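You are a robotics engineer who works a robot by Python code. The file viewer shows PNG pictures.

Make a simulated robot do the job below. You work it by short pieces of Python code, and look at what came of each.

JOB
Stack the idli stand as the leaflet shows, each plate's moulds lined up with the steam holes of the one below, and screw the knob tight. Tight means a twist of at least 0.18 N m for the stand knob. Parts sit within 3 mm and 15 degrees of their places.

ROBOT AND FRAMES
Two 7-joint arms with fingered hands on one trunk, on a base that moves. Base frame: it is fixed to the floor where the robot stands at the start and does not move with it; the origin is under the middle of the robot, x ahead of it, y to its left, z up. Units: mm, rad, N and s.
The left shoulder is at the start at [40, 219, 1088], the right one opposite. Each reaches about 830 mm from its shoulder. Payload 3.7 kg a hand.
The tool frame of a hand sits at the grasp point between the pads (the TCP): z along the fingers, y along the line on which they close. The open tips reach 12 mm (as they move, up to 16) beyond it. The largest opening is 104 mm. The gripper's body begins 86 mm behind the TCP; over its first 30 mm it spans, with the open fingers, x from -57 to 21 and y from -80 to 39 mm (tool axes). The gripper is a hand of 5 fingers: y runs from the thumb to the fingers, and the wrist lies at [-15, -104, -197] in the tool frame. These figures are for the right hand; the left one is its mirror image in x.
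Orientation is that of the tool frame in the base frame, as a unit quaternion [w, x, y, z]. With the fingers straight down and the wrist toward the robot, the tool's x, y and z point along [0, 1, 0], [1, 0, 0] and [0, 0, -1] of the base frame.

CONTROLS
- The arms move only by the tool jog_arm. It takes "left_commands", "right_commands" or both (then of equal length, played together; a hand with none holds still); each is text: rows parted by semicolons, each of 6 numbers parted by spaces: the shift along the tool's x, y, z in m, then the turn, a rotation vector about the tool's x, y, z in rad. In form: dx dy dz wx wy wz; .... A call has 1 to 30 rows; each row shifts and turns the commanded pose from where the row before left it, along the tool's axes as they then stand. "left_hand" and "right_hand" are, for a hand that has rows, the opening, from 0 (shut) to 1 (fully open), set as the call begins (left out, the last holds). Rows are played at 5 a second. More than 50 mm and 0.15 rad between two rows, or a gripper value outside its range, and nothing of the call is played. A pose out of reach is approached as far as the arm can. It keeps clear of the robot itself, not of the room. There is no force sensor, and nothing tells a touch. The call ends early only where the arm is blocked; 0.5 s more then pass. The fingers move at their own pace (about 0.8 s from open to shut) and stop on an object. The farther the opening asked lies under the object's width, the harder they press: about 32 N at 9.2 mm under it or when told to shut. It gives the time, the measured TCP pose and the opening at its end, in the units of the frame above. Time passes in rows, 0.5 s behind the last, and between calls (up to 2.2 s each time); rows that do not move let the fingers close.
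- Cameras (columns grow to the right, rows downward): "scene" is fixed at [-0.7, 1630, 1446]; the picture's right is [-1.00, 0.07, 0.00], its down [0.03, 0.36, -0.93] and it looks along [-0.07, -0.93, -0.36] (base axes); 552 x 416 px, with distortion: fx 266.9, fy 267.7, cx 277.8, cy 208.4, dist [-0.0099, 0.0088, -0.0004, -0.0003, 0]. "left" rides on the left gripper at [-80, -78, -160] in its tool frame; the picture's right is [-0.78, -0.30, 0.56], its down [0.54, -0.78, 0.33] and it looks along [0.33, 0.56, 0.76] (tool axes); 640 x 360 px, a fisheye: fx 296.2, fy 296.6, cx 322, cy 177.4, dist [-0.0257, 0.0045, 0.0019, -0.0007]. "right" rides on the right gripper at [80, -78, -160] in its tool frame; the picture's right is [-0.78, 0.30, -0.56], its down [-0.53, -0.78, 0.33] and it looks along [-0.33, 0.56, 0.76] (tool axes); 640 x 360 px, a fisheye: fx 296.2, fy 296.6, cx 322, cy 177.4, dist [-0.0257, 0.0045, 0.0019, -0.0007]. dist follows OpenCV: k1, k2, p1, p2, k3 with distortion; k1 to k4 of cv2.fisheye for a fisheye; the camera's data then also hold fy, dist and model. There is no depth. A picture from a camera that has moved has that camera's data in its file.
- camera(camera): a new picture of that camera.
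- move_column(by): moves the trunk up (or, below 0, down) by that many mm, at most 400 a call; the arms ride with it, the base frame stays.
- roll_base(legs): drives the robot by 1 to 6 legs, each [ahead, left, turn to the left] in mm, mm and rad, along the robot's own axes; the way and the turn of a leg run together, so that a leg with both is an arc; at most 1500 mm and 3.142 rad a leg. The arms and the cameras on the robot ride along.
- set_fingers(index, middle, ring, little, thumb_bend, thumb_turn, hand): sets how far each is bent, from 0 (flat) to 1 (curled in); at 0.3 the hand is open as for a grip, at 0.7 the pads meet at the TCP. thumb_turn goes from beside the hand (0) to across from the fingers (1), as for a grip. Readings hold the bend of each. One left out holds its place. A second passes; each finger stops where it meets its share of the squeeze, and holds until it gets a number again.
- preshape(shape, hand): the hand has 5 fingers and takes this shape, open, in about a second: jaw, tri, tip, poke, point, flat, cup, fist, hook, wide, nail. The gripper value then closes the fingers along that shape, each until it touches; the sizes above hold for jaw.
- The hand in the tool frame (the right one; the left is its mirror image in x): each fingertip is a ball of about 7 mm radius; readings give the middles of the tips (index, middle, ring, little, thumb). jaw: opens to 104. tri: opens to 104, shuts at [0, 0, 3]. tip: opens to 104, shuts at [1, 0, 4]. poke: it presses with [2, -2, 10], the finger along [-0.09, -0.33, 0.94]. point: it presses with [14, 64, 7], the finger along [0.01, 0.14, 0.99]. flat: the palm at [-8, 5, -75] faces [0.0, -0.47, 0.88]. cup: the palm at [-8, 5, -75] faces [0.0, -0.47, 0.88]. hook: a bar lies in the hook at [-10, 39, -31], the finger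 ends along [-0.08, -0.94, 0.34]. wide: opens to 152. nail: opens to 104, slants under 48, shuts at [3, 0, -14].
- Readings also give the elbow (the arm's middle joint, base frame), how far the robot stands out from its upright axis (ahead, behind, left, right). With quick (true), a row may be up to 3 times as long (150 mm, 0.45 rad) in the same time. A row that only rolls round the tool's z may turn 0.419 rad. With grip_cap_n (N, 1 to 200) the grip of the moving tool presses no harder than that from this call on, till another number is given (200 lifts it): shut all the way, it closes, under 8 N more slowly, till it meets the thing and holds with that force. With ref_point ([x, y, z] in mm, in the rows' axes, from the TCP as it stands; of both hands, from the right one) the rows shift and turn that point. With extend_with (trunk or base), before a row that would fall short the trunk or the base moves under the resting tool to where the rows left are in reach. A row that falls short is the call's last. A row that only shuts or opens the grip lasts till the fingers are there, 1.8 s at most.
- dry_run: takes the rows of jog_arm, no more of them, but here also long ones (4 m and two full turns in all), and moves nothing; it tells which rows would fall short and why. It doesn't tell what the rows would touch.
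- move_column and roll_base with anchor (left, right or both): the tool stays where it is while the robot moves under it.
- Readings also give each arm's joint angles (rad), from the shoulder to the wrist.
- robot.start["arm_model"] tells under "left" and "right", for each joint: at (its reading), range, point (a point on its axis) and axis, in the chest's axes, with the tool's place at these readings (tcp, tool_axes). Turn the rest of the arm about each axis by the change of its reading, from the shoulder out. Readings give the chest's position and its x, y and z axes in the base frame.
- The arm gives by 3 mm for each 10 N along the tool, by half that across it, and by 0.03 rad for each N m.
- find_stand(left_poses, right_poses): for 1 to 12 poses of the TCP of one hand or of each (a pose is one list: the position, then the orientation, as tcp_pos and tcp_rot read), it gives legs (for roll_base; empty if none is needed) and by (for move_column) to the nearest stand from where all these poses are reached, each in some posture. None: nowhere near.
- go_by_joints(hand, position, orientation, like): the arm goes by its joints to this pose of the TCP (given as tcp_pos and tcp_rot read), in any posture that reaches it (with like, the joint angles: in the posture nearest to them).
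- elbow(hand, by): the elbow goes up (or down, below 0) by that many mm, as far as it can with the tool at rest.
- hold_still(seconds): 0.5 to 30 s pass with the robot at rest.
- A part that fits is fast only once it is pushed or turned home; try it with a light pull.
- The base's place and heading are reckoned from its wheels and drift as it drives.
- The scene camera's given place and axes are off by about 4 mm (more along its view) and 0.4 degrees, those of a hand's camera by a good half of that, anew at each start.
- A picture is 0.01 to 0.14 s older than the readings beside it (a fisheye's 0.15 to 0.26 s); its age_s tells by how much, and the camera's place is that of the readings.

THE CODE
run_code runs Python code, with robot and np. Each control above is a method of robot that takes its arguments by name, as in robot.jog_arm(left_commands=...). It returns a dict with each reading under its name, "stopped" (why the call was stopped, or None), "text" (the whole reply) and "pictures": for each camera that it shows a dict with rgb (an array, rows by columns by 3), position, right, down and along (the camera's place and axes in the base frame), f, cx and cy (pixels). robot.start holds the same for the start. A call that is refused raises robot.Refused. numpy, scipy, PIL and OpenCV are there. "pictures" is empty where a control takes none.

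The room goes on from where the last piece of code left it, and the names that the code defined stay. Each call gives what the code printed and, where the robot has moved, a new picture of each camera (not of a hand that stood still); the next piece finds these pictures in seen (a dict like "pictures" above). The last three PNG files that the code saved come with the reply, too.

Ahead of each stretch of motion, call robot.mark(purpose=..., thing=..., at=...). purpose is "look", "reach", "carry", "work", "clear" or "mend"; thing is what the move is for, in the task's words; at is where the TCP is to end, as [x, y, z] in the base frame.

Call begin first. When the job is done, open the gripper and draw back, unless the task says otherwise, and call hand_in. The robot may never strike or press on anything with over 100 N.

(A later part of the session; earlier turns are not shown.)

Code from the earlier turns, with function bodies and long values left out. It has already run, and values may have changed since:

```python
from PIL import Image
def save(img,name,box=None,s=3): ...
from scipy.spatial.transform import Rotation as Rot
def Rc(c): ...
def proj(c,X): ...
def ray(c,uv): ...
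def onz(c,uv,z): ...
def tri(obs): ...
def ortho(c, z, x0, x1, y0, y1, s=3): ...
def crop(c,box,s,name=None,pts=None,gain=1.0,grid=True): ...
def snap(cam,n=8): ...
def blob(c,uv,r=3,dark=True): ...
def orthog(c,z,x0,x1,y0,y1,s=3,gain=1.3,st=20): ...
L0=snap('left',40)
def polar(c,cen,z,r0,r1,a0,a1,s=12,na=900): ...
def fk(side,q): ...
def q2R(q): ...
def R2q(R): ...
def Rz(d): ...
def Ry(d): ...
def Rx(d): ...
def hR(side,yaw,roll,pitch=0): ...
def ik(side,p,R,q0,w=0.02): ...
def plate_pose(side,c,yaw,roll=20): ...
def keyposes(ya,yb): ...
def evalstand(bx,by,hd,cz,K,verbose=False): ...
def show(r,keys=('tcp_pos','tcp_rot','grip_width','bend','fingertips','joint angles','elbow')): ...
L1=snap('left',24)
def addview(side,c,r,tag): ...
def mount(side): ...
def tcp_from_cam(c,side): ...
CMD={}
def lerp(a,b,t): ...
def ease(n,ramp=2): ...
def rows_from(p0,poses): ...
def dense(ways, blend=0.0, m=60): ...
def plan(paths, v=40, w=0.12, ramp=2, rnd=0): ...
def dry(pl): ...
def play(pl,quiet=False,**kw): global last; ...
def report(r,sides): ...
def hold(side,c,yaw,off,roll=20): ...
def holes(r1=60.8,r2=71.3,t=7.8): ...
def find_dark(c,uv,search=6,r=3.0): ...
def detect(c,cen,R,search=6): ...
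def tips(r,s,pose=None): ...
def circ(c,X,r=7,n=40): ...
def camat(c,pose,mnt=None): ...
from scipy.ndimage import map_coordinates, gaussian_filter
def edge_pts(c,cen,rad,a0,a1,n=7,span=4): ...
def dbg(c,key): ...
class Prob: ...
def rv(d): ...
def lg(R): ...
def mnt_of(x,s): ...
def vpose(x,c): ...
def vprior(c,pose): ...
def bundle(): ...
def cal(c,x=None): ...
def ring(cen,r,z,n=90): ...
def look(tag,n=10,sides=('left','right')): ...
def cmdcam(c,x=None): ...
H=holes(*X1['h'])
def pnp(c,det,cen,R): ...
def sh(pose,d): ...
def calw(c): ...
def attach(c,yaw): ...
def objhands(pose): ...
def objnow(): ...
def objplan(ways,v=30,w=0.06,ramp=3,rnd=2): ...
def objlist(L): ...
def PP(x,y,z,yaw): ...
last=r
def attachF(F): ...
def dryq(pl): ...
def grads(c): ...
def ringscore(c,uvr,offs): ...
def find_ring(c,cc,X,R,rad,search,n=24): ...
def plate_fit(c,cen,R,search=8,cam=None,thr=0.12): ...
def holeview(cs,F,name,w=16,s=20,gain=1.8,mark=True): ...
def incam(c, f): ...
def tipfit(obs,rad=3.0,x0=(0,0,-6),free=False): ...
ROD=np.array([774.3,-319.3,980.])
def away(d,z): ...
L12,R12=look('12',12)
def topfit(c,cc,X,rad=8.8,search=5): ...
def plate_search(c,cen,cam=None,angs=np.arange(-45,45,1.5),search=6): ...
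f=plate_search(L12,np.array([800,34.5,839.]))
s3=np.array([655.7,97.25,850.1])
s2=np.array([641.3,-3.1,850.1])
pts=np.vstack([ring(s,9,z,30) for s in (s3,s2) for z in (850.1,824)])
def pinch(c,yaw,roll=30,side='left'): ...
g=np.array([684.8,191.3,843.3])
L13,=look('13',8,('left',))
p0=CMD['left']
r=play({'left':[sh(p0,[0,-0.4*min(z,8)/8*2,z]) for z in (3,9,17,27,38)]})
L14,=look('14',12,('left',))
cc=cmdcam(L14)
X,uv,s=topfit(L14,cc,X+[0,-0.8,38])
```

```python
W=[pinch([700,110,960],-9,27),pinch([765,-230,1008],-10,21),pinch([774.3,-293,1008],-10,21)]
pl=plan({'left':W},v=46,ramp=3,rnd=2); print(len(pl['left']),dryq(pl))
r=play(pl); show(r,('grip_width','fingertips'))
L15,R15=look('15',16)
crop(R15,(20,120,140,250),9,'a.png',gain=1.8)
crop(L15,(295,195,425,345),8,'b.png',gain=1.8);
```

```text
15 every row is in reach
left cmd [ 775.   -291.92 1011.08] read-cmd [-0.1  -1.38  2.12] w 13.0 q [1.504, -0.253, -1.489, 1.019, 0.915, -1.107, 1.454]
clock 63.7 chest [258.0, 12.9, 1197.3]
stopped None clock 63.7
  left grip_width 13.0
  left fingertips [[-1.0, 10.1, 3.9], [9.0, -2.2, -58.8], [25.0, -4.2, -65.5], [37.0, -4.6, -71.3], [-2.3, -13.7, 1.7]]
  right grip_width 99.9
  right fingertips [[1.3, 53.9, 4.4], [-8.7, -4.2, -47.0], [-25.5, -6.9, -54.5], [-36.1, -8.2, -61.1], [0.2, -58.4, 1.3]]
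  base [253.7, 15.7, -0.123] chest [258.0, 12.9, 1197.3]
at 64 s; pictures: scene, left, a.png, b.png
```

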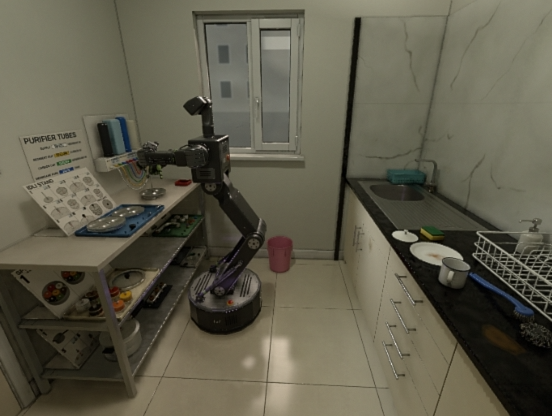

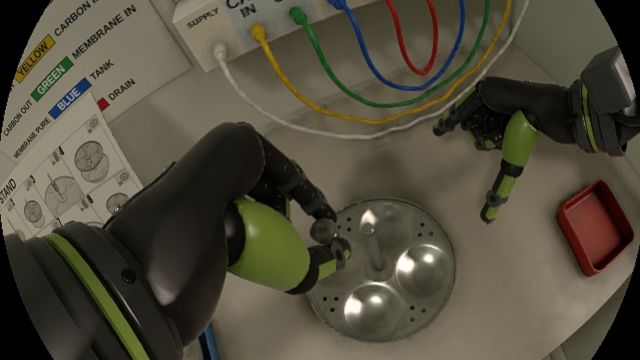

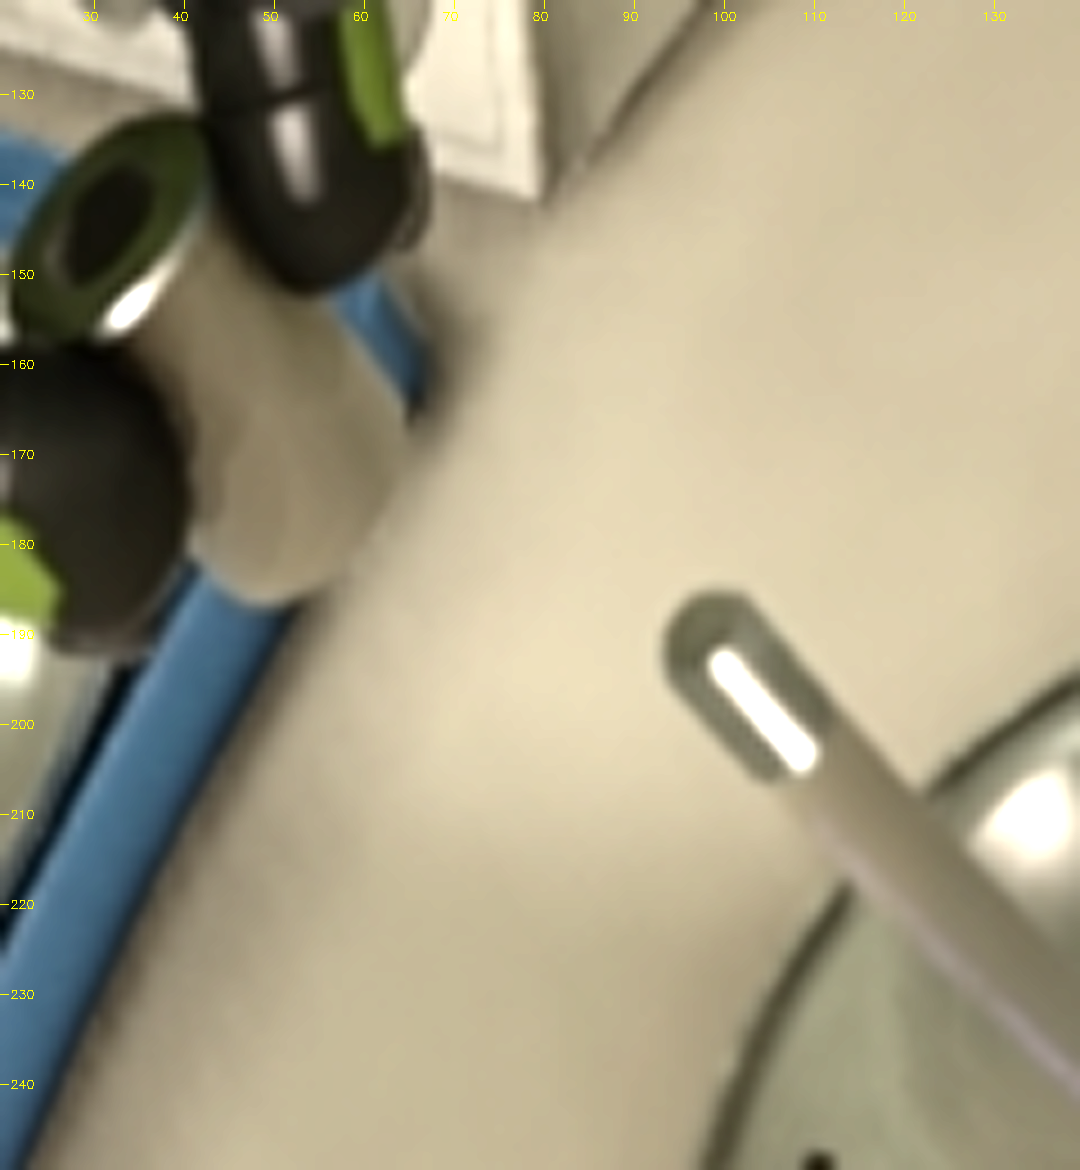

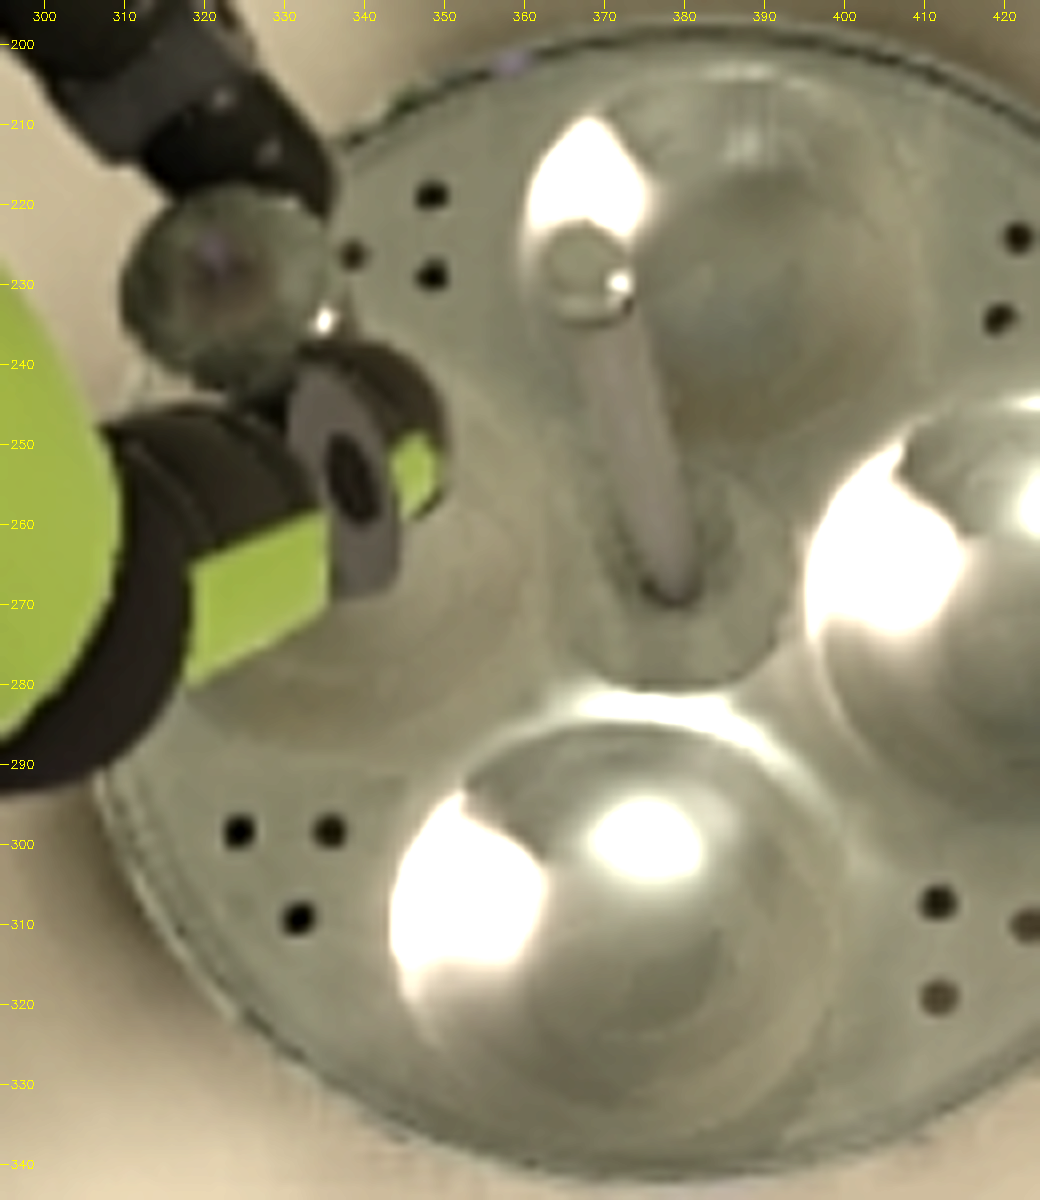

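```python
def adj(cc,d):
    c=dict(cc); c['position']=cc['position']+d[:3]; R=rv(d[3:])
    for k in ('right','down','along'): c[k]=R@cc[k]
    return c
def cyl_res(cc,e,kind,top,ax,r,ln):
    rr=ray(cc,e); o=cc['position']
    if kind=='side':
        n=np.cross(rr,ax); n/=np.linalg.norm(n,axis=1)[:,None]; return np.abs(n@(top-o))-r
    c0=top if kind=='top' else top-ax*ln
    t=((c0-o)@ax)/(rr@ax); Q=o+rr*t[:,None]-c0; d=np.linalg.norm(Q,axis=1)
    # scale to distance across the line of sight
    tang=np.cross(ax,Q/d[:,None]); n=np.cross(rr,tang); n/=np.linalg.norm(n,axis=1)[:,None]
    return (d-r)*np.abs((n*Q/d[:,None]).sum(1))
def axis(t): a=np.array([np.tan(np.radians(t[0])),np.tan(np.radians(t[1])),1.]); return a/np.linalg.norm(a)
def fit_part(L,R,plate,pts,edges,top0,r=9.0,ln=26.0,rod0=None,verbose=True):
    # left cmd frame is the reference; right camera is adjusted
    cl,cr=cmdcam(L),cmdcam(R); det={}
    for c,cc in ((L,cl),(R,cr)):
        f=plate_fit(c,plate[0],Rz(plate[1]),8); det[c['side']]=f[3]
    pr=Prob(); pr.add('dr',np.zeros(6),[2]*3+[.4]*3); pr.add('dl',np.zeros(6),[1e-3]*3+[.3]*3); pr.add('pl',np.r_[plate[0],plate[1]]); pr.add('pt',[0,0],0.5)
    pr.add('rod',ROD if rod0 is None else rod0); pr.add('top',top0); pr.add('tilt',[0,0],20); pr.add('ln',ln,0.5); pr.add('r',r,0.15)
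    def fun(x,dbg=False):
        C={'left':adj(cl,x['dl']),'right':adj(cr,x['dr'])}; res=[]; ax=axis(x['tilt'])
        for s,d in det.items():
            X=x['pl'][:3]+H[list(d)]@(rv(np.r_[x['pt'],0])@Rz(x['pl'][3])).T
            res.append((proj(C[s],X)-np.array(list(d.values()))).ravel()/0.2)
        res.append((x['rod'][:2]-x['pl'][:2])/0.4)
        for s,k,uv in pts:
            e=proj(C[s],x[k])[0]-uv; res.append(e/0.35)
            if dbg: print(s,k,e)
        for s,kind,e in edges:
            if kind=='rod': d=cyl_res(C[s],e,'side',x['rod'],np.array([0,0,1.]),4.0,0)
            else: d=cyl_res(C[s],e,kind,x['top'],ax,x['r'][0],x['ln'][0])
            res.append(d/0.3)
            if dbg: print(s,kind,d)
        return np.concatenate(res)
    x,sd,o=pr.solve(fun)
    if verbose:
        fun(x,True)
        for k in x: print(k,x[k],sd[k])
    ax=axis(x['tilt']); x['ax']=ax; x['bot']=x['top']-ax*x['ln'][0]; x['C']={'left':adj(cl,x['dl']),'right':adj(cr,x['dr'])}
    print('bottom',x['bot'],'rod-bottom',x['rod']-x['bot'],'tilt',x['tilt']); return x
def cylpts(top,ax,r,ln,n=24):
    a=np.cross(ax,[1,0,0]); a/=np.linalg.norm(a); b=np.cross(ax,a); t=np.linspace(0,2*np.pi,n,endpoint=False); Cc=np.outer(np.cos(t),a)+np.outer(np.sin(t),b)
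    return np.vstack([top+r*Cc,top+4.5*Cc[::2],top-ax*ln+r*Cc])
def px(box,s,L): return np.array([(box[0]+x/s-.5,box[1]+y/s-.5) for x,y in L])
b=(20,120)
edges=[('right','side',px(b,9,[(330,312),(370,365),(400,408),(195,553)])),('right','bot',px(b,9,[(408,460),(385,512),(345,567),(300,598),(262,605),(225,590)])),
       ('right','rod',px(b,9,[(770,620),(835,707),(915,795),(690,705),(745,770)]))]
tl,uvl,s=topfit(L15,cmdcam(L15),np.array([774.5,-290,1015.])); print(tl,uvl,s)
pts=[('left','top',uvl),('right','top',(31.4,144.6)),('left','rod',(367.4,227.3)),('right','rod',(97.8,190.1))]
x=fit_part(L15,R15,(np.array([774.1,-319.9,850.5]),5.8),pts,edges,tl)
def overlay(L,R,x,bl,br,name='a.png',r=9,ln=26):
    P_=np.vstack([cylpts(x['top'],x['ax'],r,ln),ring(x['rod'],3,x['rod'][2],12),ring(x['rod'],4,x['rod'][2]-1.2,16)])
    Image.fromarray(np.hstack([crop(c,b,8,gain=1.8,pts=proj(x['C'][c['side']],P_)) for c,b in ((L,bl),(R,br))])).save(name)
overlay(L15,R15,x,(300,195,385,285),(15,125,115,215))
```

```text
[ 776.38 -290.08 1015.  ] [323.03 227.42] 0.287396205013022
left top [0.22 0.8 ]
right top [ 0.18 -0.45]
left rod [-0.24 -0.78]
right rod [-0.07  0.41]
right side [-0.28 -0.1  -0.12 -0.17]
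right bot [ 0.23 -0.06  0.04  0.01 -0.12 -0.09]
right rod [ 0.17 -0.26 -0.07 -0.41 -0.17]
dr [ 1.67  0.93 -1.75 -0.18 -0.24  0.05] [0.89 1.14 0.69 0.23 0.2  0.24]
dl [-0.   -0.    0.   -0.2  -0.49 -0.12] [0.   0.   0.   0.17 0.2  0.24]
pl [ 776.77 -318.98  848.79    5.76] [1.18 1.05 0.48 0.24]
pt [-0.02 -0.17] [0.24 0.23]
rod [ 777.33 -319.11  978.18] [0.94 0.87 0.74]
top [ 776.57 -290.77 1017.18] [0.82 0.68 0.65]
tilt [ 1.42 -3.53] [1.14 2.3 ]
ln [26.16] [0.48]
r [8.8] [0.13]
bottom [ 775.92 -289.16  991.08] rod-bottom [  1.41 -29.95 -12.9 ] tilt [ 1.42 -3.53]
at 64 s; pictures: a.png
```

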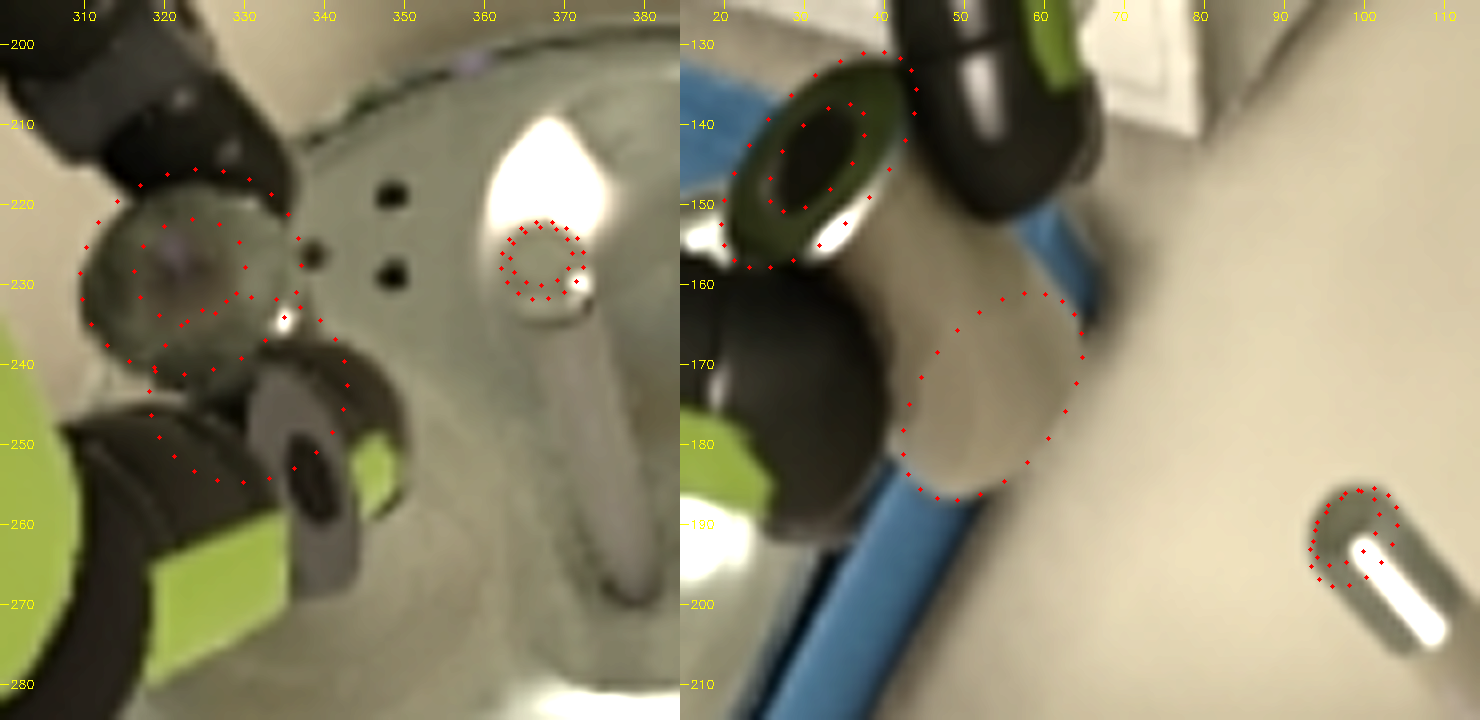

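```python
pts=[('left','top',(322.8,230.2)),('right','top',(31.4,144.6)),('left','rod',(367.6,227.3)),('right','rod',(97.8,190.1))]
x=fit_part(L15,R15,(np.array([774.1,-319.9,850.5]),5.8),pts,edges,tl)
overlay(L15,R15,x,(300,195,385,285),(15,125,115,215))
print(tips(last,'left')[[0,4]])
```

```text
left top [0.03 0.14]
right top [ 0.07 -0.07]
left rod [-0.05 -0.13]
right rod [-0.1   0.16]
right side [-0.22 -0.08 -0.14 -0.16]
right bot [ 0.24 -0.05  0.03 -0.   -0.13 -0.06]
right rod [ 0.09 -0.32 -0.11 -0.33 -0.11]
dr [ 0.18  1.32 -2.28 -0.25 -0.33  0.1 ] [0.77 1.14 0.67 0.23 0.18 0.24]
dl [-0.   -0.    0.   -0.19 -0.28 -0.08] [0.   0.   0.   0.16 0.17 0.24]
pl [ 775.58 -318.84  848.25    5.81] [1.04 1.02 0.44 0.24]
pt [-0.07 -0.22] [0.24 0.23]
rod [ 775.95 -318.95  977.89] [0.81 0.81 0.67]
top [ 775.16 -289.74 1016.12] [0.7  0.63 0.6 ]
tilt [ 0.96 -3.24] [1.06 2.27]
ln [26.15] [0.48]
r [8.83] [0.13]
bottom [ 774.73 -288.26  990.02] rod-bottom [  1.22 -30.7  -12.13] tilt [ 0.96 -3.24]
[[ 784.54 -295.97 1007.8 ]
 [ 761.03 -292.26 1010.32]]
at 64 s; pictures: a.png
```

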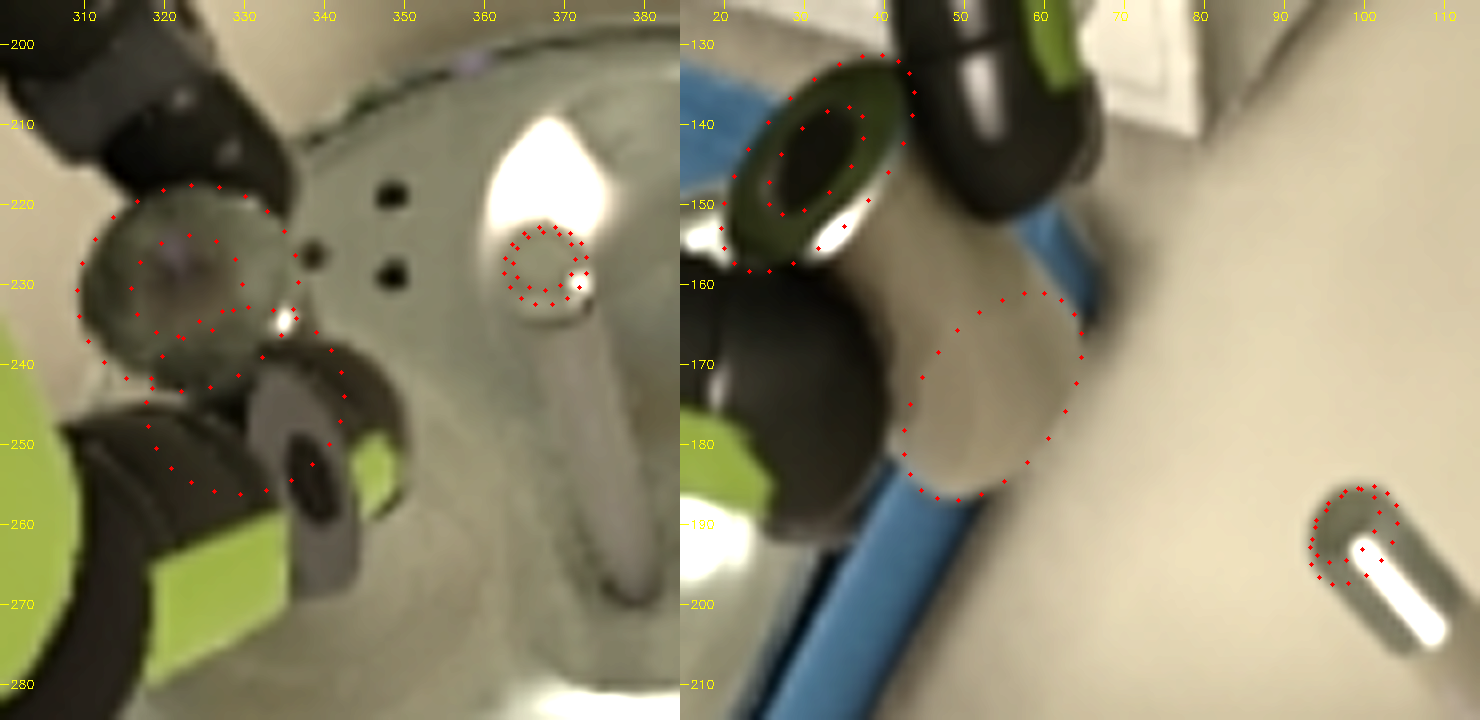

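```python
def streak(c,top_uv,gain=1):
    g=c['rgb'].astype(float); m=(g[...,2]+g[...,0])/2-g[...,1]; u,v=top_uv
    ys,xs=np.mgrid[0:360,0:640]; msk=np.hypot(xs-u,ys-v)<5.5; w=np.clip(m-np.percentile(m[msk],55),0,None)*msk
    out=[]
    for y in range(int(v)-4,int(v)+6):
        if w[y].sum()>0: out.append((y,(w[y]*xs[y]).sum()/w[y].sum(),w[y].sum()))
    o=np.array(out); p=np.polyfit(o[:,0],o[:,1],1,w=np.sqrt(o[:,2])); return np.degrees(np.arctan(p[0])),o
a14,o=streak(L14,(323.7,230.6)); print(a14,o[:,:2].T)
a12,o=streak(L12,(336.3,243)); print('before',a12,o[:,:2].T)
def imgang(cc,top,ax):
    d=proj(cc,[top,top-ax*10]); d=d[1]-d[0]; return np.degrees(np.arctan2(d[0],d[1]))
print('vertical in L12',imgang(cmdcam(L12),np.array([684.8,190.8,850.3]),np.array([0,0,1.])))
for ty in (-5,-3,-1,1,3): print(ty,imgang(cmdcam(L15),x['top'],axis([1,ty])))
cc=cmdcam(L13)
for k,X in (('s3',s3),('s2',s2)):
    Xt,uv,s=topfit(L13,cc,X)
    sc=[]
    for ln in np.arange(23,29,0.25):
        Rg=proj(cc,ring(Xt,8.9,Xt[2]-ln,48)); d=proj(cc,Xt-[0,0,26])[0]-uv; d/=np.linalg.norm(d); gx,gy=grads(L13)
        t=np.roll(Rg,-1,0)-np.roll(Rg,1,0); n=np.c_[t[:,1],-t[:,0]]; n/=np.linalg.norm(n,axis=1)[:,None]; n*=np.sign(((Rg-Rg.mean(0))*n).sum(1))[:,None]; m=(n@d)>0.6
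        sc.append(np.mean(map_coordinates(gx.mean(2),[Rg[m,1],Rg[m,0]],order=1)*n[m,0]+map_coordinates(gy.mean(2),[Rg[m,1],Rg[m,0]],order=1)*n[m,1]))
    print(k,Xt,np.arange(23,29,0.25)[np.argmax(sc)])
```

```text
26.06355066635333 [[227.   228.   229.   230.   231.   232.   233.   234.   235.  ]
 [321.4  321.5  322.04 322.67 323.17 323.86 324.37 324.56 324.83]]
before 6.152875381708324 [[239.   240.   241.   242.   243.   244.   245.   246.   247.   248.  ]
 [335.   334.64 334.49 334.51 334.59 334.66 334.76 335.02 335.26 335.56]]
vertical in L12 8.444966339879414
-5 23.036991192181816
-3 27.56653609299523
-1 32.11812435267266
1 36.645897201752454
3 41.105521408379275
s3 [656.35  99.83 850.1 ] 26.25
s2 [641.47  -1.19 850.1 ] 26.25
at 64 s; pictures: none, as the robot has not moved
```

```python
def align(pose,ref,ax,target):
    w=np.cross(ax,[0,0,1.]); Rr=Rot.from_rotvec(w/max(np.linalg.norm(w),1e-9)*np.arcsin(np.linalg.norm(w))).as_matrix()
    return np.array(target)+Rr@(pose[0]-ref),Rr@pose[1]
ax=axis([1.0,-3.0]); bot=x['top']-ax*26.15
A_=align(CMD['left'],bot,ax,x['rod']+[0,0,2.5]); x15=x
r=play(plan({'left':[sh(A_,[0,6,4]),A_]},v=12,ramp=2,rnd=1))
L16,R16=look('16',16)
xp=dict(top=x['rod']+[0,0,28.65],ax=np.array([0,0,1.]),rod=x['rod'],C={'left':adj(cmdcam(L16),x['dl']),'right':adj(cmdcam(R16),x['dr'])})
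overlay(L16,R16,xp,(285,205,370,295),(45,135,135,225))
crop(R16,(50,140,130,220),12,'b.png',gain=1.8);
```

```text
left cmd [ 775.87 -321.4  1001.62] read-cmd [ 0.13 -1.8   1.58] w 12.0 q [1.471, -0.333, -1.487, 0.901, 0.876, -1.026, 1.454]
clock 65.0 chest [258.0, 12.8, 1197.4]
at 65 s; pictures: scene, left, a.png, b.png
```

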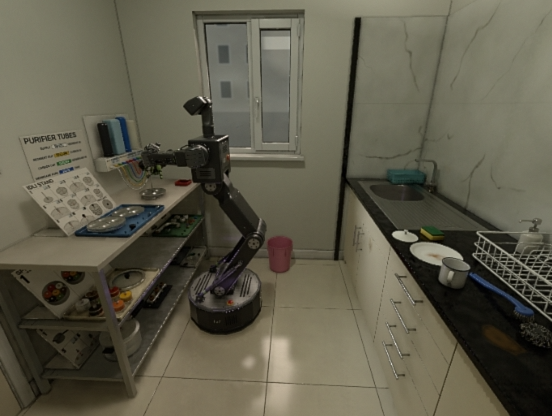

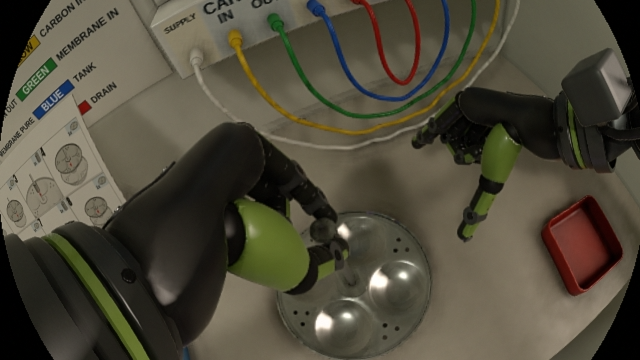

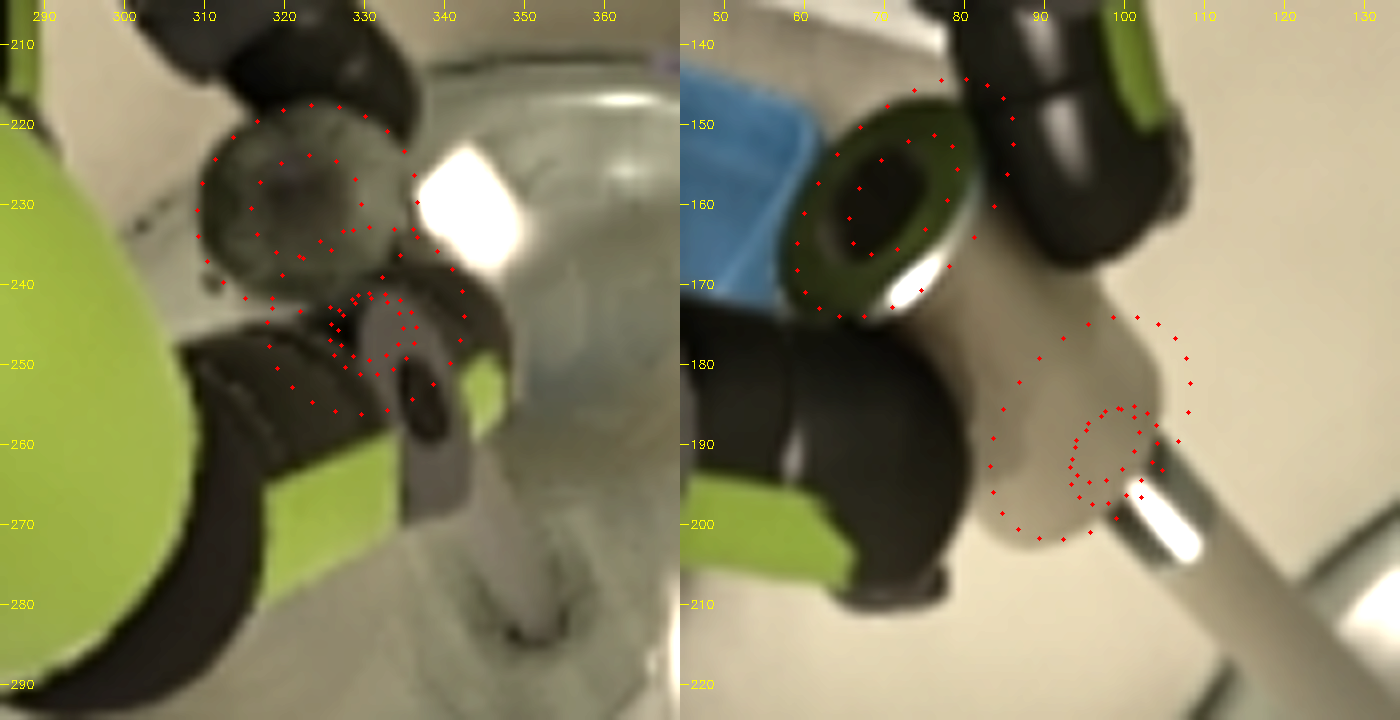

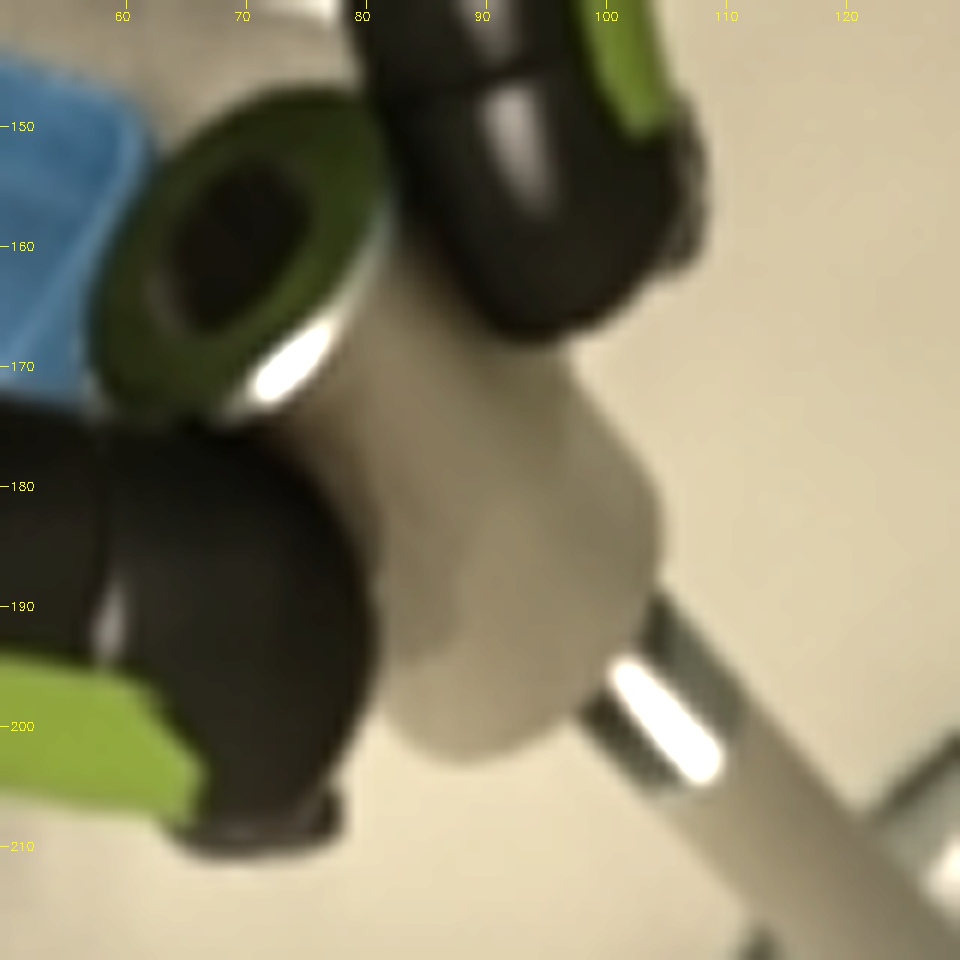

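```python
def refit(L,xprev,Lprev,pts,edges,r=8.85,ln=26.15):
    # world, rod and right camera stay as in xprev; the part stays (nearly) fixed to the left camera
    cl0=adj(cmdcam(L),xprev['dl']); cr=xprev['C']['right']; cp=xprev['C']['left']
    Rp=rv(np.r_[xprev['pt'],0])@Rz(xprev['pl'][3]); d=plate_fit(L,xprev['pl'][:3],Rp,6,cam=cl0)[3]
    tc=Rc(cp)@(xprev['top']-cp['position']); ac=Rc(cp)@xprev['ax']
    pr=Prob(); pr.add('dl',np.zeros(6),[1.5]*3+[.3]*3); pr.add('dt',np.zeros(3),0.4); pr.add('da',np.zeros(3),0.025)
    def st(x):
        cl=adj(cl0,x['dl']); ax=Rc(cl).T@ac+x['da']; return cl,cl['position']+Rc(cl).T@tc+x['dt'],ax/np.linalg.norm(ax)
    def fun(x,dbg=False):
        cl,top,ax=st(x); C={'left':cl,'right':cr}
        res=[(proj(cl,xprev['pl'][:3]+H[list(d)]@Rp.T)-np.array(list(d.values()))).ravel()/0.2]
        for s,k,uv in pts:
            e=proj(C[s],top)[0]-uv; res.append(e/0.35)
            if dbg: print(s,k,e)
        for s,kind,e in edges:
            q=cyl_res(C[s],e,'side',xprev['rod'],np.array([0,0,1.]),4.0,0) if kind=='rod' else cyl_res(C[s],e,kind,top,ax,r,ln); res.append(q/0.3)
            if dbg: print(s,kind,q)
        return np.concatenate(res)
    x,sd,o=pr.solve(fun); fun(x,True); cl,top,ax=st(x); print(len(d),'holes; dl',x['dl'],sd['dl'],'dt',x['dt'])
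    y=dict(xprev); y.update(top=top,ax=ax,bot=top-ax*ln,C={'left':cl,'right':cr})
    y['dl']=xprev['dl']+x['dl']
    print('rod-bottom',y['rod']-y['bot'],'tilt',np.degrees(ax[:2])); return y
b=(50,140)
edges=[('right','side',px(b,12,[(580,390),(620,440),(640,465)])),('right','bot',px(b,12,[(665,530),(655,585),(560,728),(520,752),(470,765),(420,752)]))]
x16=refit(L16,x15,L15,[('left','top',(322.7,230.2)),('right','top',(69.1,160.0))],edges)
overlay(L16,R16,x16,(285,205,370,295),(45,135,135,225))
```

```text
left top [-0.05 -0.04]
right top [-0.03  0.09]
right side [-0.14 -0.03  0.02]
right bot [ 0.1  -0.11 -0.02  0.01  0.03 -0.11]
9 holes; dl [-0.14  1.25  0.85  0.11  0.4  -0.09] [0.6  0.88 0.32 0.15 0.1  0.07] dt [0.11 0.05 0.14]
rod-bottom [ 1.34 -1.82 -2.91] tilt [ 0.23 -0.73]
at 65 s; pictures: a.png
```

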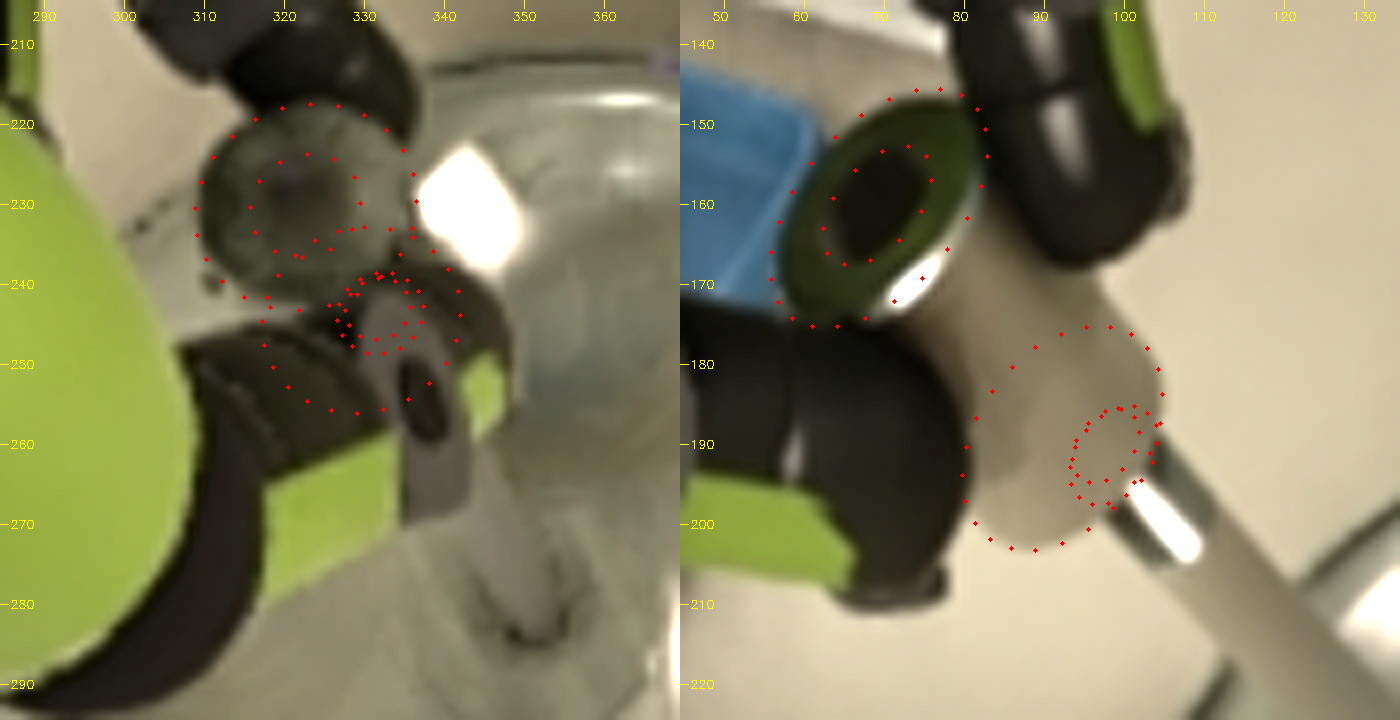

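```python
d=x16['rod']-x16['bot']
r=play({'left':[sh(CMD['left'],[d[0],d[1],-0.5]),sh(CMD['left'],[d[0],d[1],-1.5])]})
L17,R17=look('17',16)
def rings_top(c,cc,top,ax,search=4):
    a=np.cross(ax,[1,0,0]); a/=np.linalg.norm(a); Rr=np.c_[np.cross(a,ax),a,ax]
    return find_ring(c,cc,top,Rr,4.3,search,n=32)
uv,s=rings_top(R17,x16['C']['right'],x16['top']+[d[0],d[1],-1.5],x16['ax']); print(uv,s, rings_top(R16,x16['C']['right'],x16['top'],x16['ax']))
x17=refit(L17,x16,L16,[('left','top',(322.7,230.2)),('right','top',uv)],[])
overlay(L17,R17,x17,(285,205,370,295),(45,135,135,225))
```

```text
left cmd [ 777.21 -323.22 1000.12] read-cmd [0.09 0.02 3.28] w 12.0 q [1.471, -0.342, -1.485, 0.88, 0.88, -1.019, 1.443]
clock 65.5 chest [258.0, 12.7, 1197.4]
[ 77.17 162.94] 0.6976492907437463 (array([ 69.35, 159.92]), np.float64(0.5989419546304084))
left top [0.61 0.26]
right top [-0.63 -0.42]
10 holes; dl [-3.04 -3.03 -0.53  0.76 -0.74  0.13] [0.8  1.35 0.39 0.23 0.14 0.08] dt [ 0.73 -0.28 -2.32]
rod-bottom [-0.25  0.51  0.37] tilt [-0.51 -1.49]
at 65 s; pictures: scene, a.png
```

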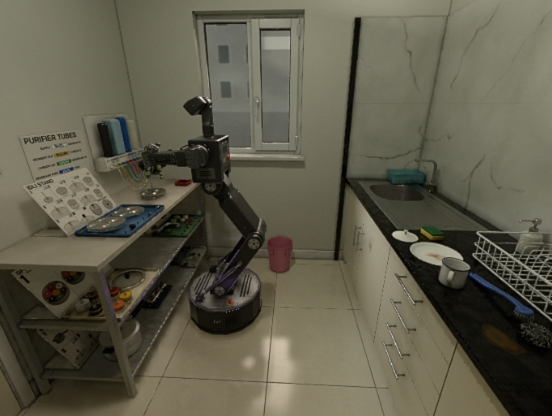

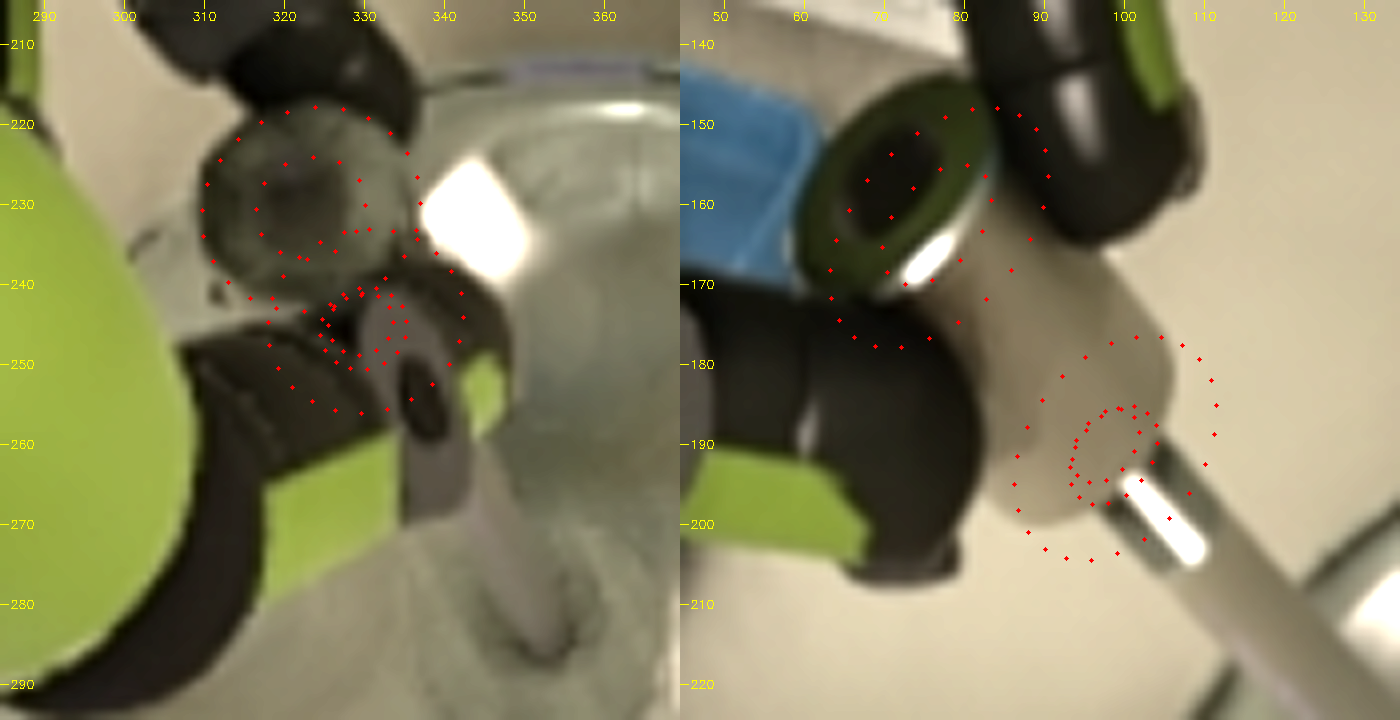

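```python
L17,R17=look('17',16)
print(last['text'][:300])
def bore(c,uv,r=7.5):
    g=gaussian_filter(c['rgb'].astype(float)[...,1],0.6); ys,xs=np.mgrid[0:360,0:640]; u,v=uv
    for i in range(6):
        m=np.hypot(xs-u,ys-v)<r; lo=np.percentile(g[m],10); hi=np.percentile(g[m],75); w=np.clip(((lo+hi)/2-g)/(hi-lo)*4+.5,0,1)*m
        u,v=(w*xs).sum()/w.sum(),(w*ys).sum()/w.sum()
    return np.array([u,v])
print(bore(R16,(69,160)),bore(R17,(71.5,157)))
crop(R17,(50,140,130,220),12,'b.png',gain=1.8);
```

```text
clock: 65.5
left_tcp_pos: [777.3, -323.2, 1003.4]
left_tcp_rot: [0.141, 0.752, 0.626, -0.149]
left_grip_width: 12.0
left_shape: tip
left_bend: [0.67, 1.0, 1.0, 1.0, 0.64, 1.0]
left_fingertips: [[-1.0, 10.1, 3.9], [9.0, -2.2, -58.8], [25.0, -4.2, -65.5], [37.0, -4.6, -71.3], [-1.5, -14.2, 2.4]]
left_
[ 69.15 159.64] [ 70.75 156.82]
at 65 s; pictures: b.png
```

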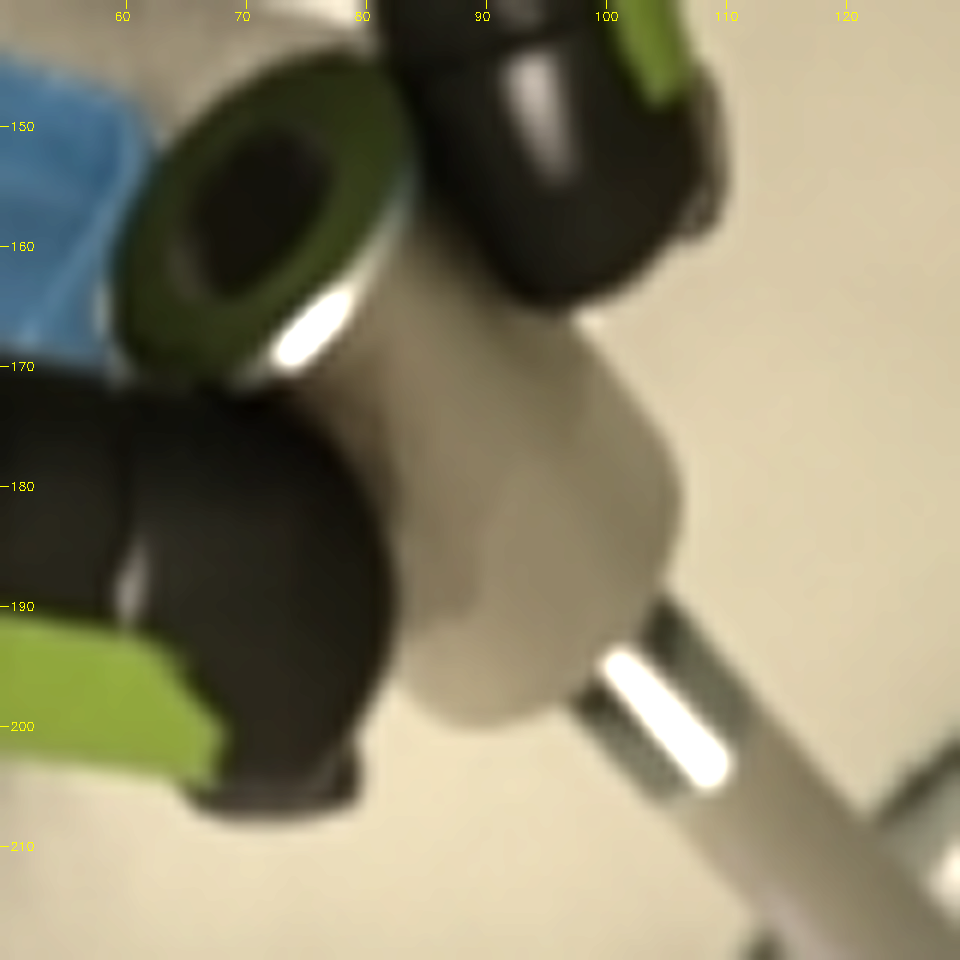

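```python
def line_edges(c,cc,p0,ax,r,hs,sides=(1,-1),span=2.5):
    g=gaussian_filter(np.log(c['rgb'].astype(float)+15),(0.6,0.6,0)); out=[]
    for h in hs:
        X=p0+ax*h; d=X-cc['position']; n=np.cross(d,ax); n/=np.linalg.norm(n)
        for sg in sides:
            u=proj(cc,[X+sg*r*n,X+sg*r*n+ax,X+sg*(r+1)*n]); t=u[1]-u[0]; t/=np.linalg.norm(t); m=np.array([t[1],-t[0]]); m*=np.sign(m@(u[2]-u[0]))
            rs=np.arange(-span,span+.01,0.1); pr=np.mean([[map_coordinates(g[...,k],[u[0,1]+rs*m[1]+j*t[1],u[0,0]+rs*m[0]+j*t[0]],order=3) for k in range(3)] for j in (-1,0,1)],0)
            gr=np.linalg.norm(np.gradient(pr,axis=1),axis=0)*10; i=gr.argmax()
            if 0<i<len(rs)-1 and gr[i]>0.06: out.append(u[0]+m*rs[i])
    return np.array(out)
def refit2(L,R,xprev,pts,edges,r=8.85,ln=26.15,dts=0.35,verbose=True):
    c0={'left':adj(cmdcam(L),xprev['dl']),'right':adj(cmdcam(R),xprev['dr'])}; cp=xprev['C']['left']
    Rp=rv(np.r_[xprev['pt'],0])@Rz(xprev['pl'][3]); D={c['side']:plate_fit(c,xprev['pl'][:3],Rp,6,cam=c0[c['side']])[3] for c in (L,R)}
    up=np.array([0,0,1.]); edges=list(edges)+[('right','rod',line_edges(R,c0['right'],xprev['rod'],up,4,(-7,-9,-11,-16,-20,-25)))]
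    tc=Rc(cp)@(xprev['top']-cp['position']); ac=Rc(cp)@xprev['ax']
    pr=Prob(); pr.add('dl',np.zeros(6),[1.2]*3+[.15]*3); pr.add('dr',np.zeros(6),[.5]*3+[.08]*3); pr.add('dt',np.zeros(3),dts); pr.add('da',np.zeros(3),0.02); pr.add('rr',3.85,0.2)
    def st(x):
        cl=adj(c0['left'],x['dl']); ax=Rc(cl).T@ac+x['da']; return {'left':cl,'right':adj(c0['right'],x['dr'])},cl['position']+Rc(cl).T@tc+x['dt'],ax/np.linalg.norm(ax)
    def fun(x,dbg=False):
        C,top,ax=st(x)
        res=[(proj(C[s],xprev['pl'][:3]+H[list(d)]@Rp.T)-np.array(list(d.values()))).ravel()/0.2 for s,d in D.items()]
        for s,k,uv in pts:
            e=proj(C[s],top)[0]-uv; res.append(e/0.35)
            if dbg: print(s,k,e)
        for s,kind,e in edges:
            if len(e)==0: continue
            q=cyl_res(C[s],e,'side',xprev['rod'],up,x['rr'][0],0) if kind=='rod' else cyl_res(C[s],e,kind,top,ax,r,ln); res.append(q/0.3)
            if dbg: print(s,kind,q)
        return np.concatenate(res)
    x,sd,o=pr.solve(fun); fun(x,verbose); C,top,ax=st(x); print({s:len(d) for s,d in D.items()},'dl',x['dl'],'dr',x['dr'],'dt',x['dt'])
    y=dict(xprev); y.update(top=top,ax=ax,bot=top-ax*ln,C=C,dl=xprev['dl']+x['dl'],dr=xprev['dr']+x['dr'])
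    print('rod-bottom',y['rod']-y['bot'],'tilt',np.degrees(ax[:2])); return y
x16=refit2(L16,R16,x15,[('left','top',(322.7,230.2)),('right','top',(69.1,160.0))],edges)
e17=[('right','side',px(b,12,[(600,345),(630,390),(660,430)])),('right','bot',px(b,12,[(682,495),(670,560),(560,706),(530,720),(485,729),(430,715)]))]
x17=refit2(L17,R17,x16,[('left','top',(322.8,229.9)),('right','top',(70.8,157.1))],e17)
overlay(L17,R17,x17,(285,205,370,295),(45,135,135,225))
```

```text
left top [-0.   -0.11]
right top [-0.15  0.12]
right side [-0.13 -0.03  0.01]
right bot [ 0.11 -0.1  -0.02  0.01  0.02 -0.11]
right rod [-0.11 -0.19 -0.11 -0.19 -0.05 -0.13  0.07 -0.01  0.07 -0.02  0.    1.56]
{'left': 9, 'right': 12} dl [-0.67  1.05  0.54  0.14  0.3  -0.08] dr [-0.12 -0.07 -0.33 -0.03  0.   -0.03] dt [ 0.2  -0.   -0.01]
rod-bottom [ 1.44 -1.6  -2.59] tilt [ 0.14 -0.57]
left top [-0.08  0.09]
right top [ 0.08 -0.02]
right side [0.13 0.02 0.03]
right bot [-0.03 -0.17  0.04  0.03  0.02  0.05]
right rod [-0.08 -0.15 -0.02 -0.03 -0.02 -0.03  0.04 -0.1   0.1   0.08  0.1 ]
{'left': 10, 'right': 12} dl [-0.27  1.22  1.57  0.06 -0.22  0.06] dr [-0.02  0.15  0.18  0.03 -0.03  0.01] dt [-0.03 -0.04  0.16]
rod-bottom [-0.39 -1.35 -3.13] tilt [-0.15 -0.81]
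at 65 s; pictures: a.png
```

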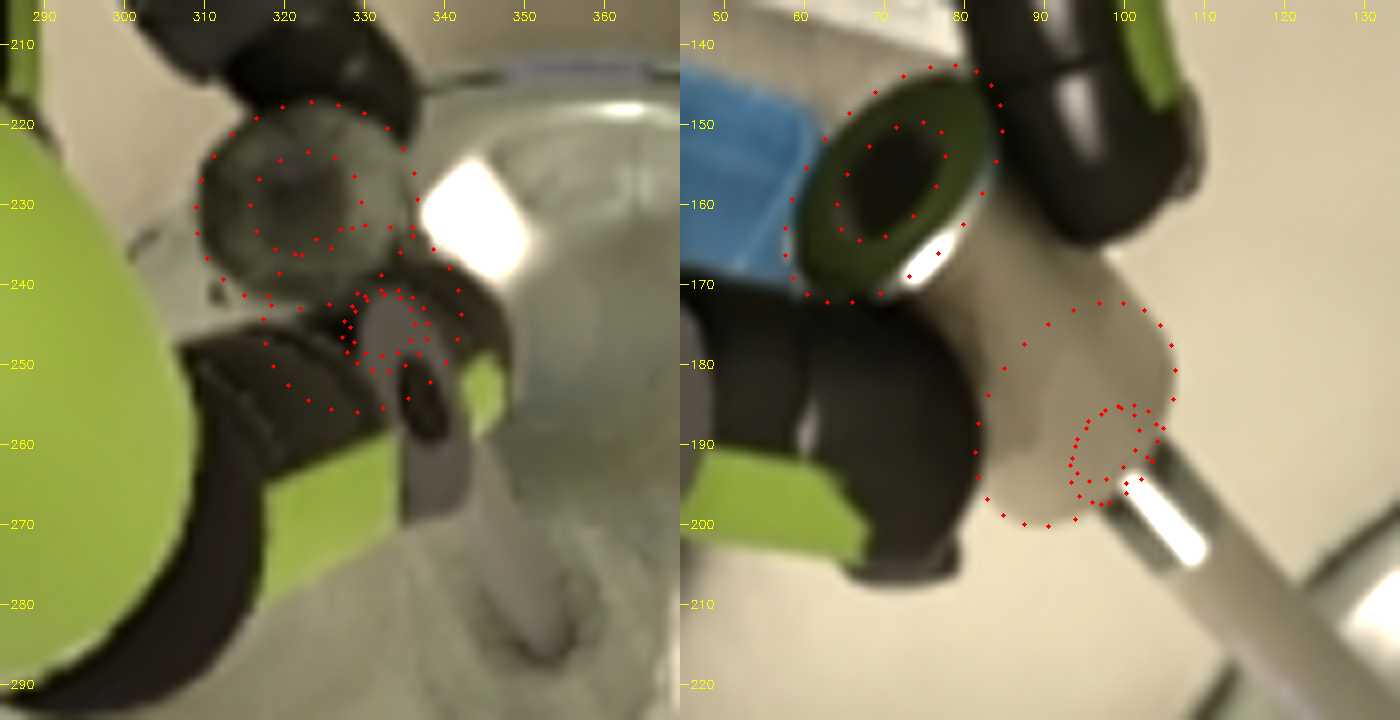

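```python
d=x17['rod']-x17['bot']
r=play({'left':[sh(CMD['left'],[d[0],d[1],-0.7]),sh(CMD['left'],[d[0],d[1],-1.5])]})
L18,R18=look('18',12)
pr_=proj(x17['C']['right'],x17['top']+[d[0],d[1],-1.5])[0]; uv=bore(R18,pr_)+[0,0.3]; print(pr_,uv)
x18=refit2(L18,R18,x17,[('left','top',(322.8,229.9)),('right','top',uv)],[],verbose=False)
overlay(L18,R18,x18,(285,205,370,295),(45,135,135,225))
```

```text
left cmd [ 776.82 -324.57  998.62] read-cmd [ 0.28 -1.33  1.88] w 12.0 q [1.466, -0.351, -1.485, 0.866, 0.878, -1.014, 1.44]
clock 66.2 chest [257.9, 12.8, 1197.4]
[ 73.61 159.8 ] [ 77.41 160.09]
{'left': 11, 'right': 12} dl [ 1.19 -1.34 -0.88 -0.03  0.23 -0.03] dr [-0.11 -0.1  -0.05 -0.01 -0.   -0.  ] dt [ 0.18 -0.11 -0.08]
rod-bottom [-0.58  1.6  -0.34] tilt [ 0.08 -0.78]
at 66 s; pictures: scene, a.png
```

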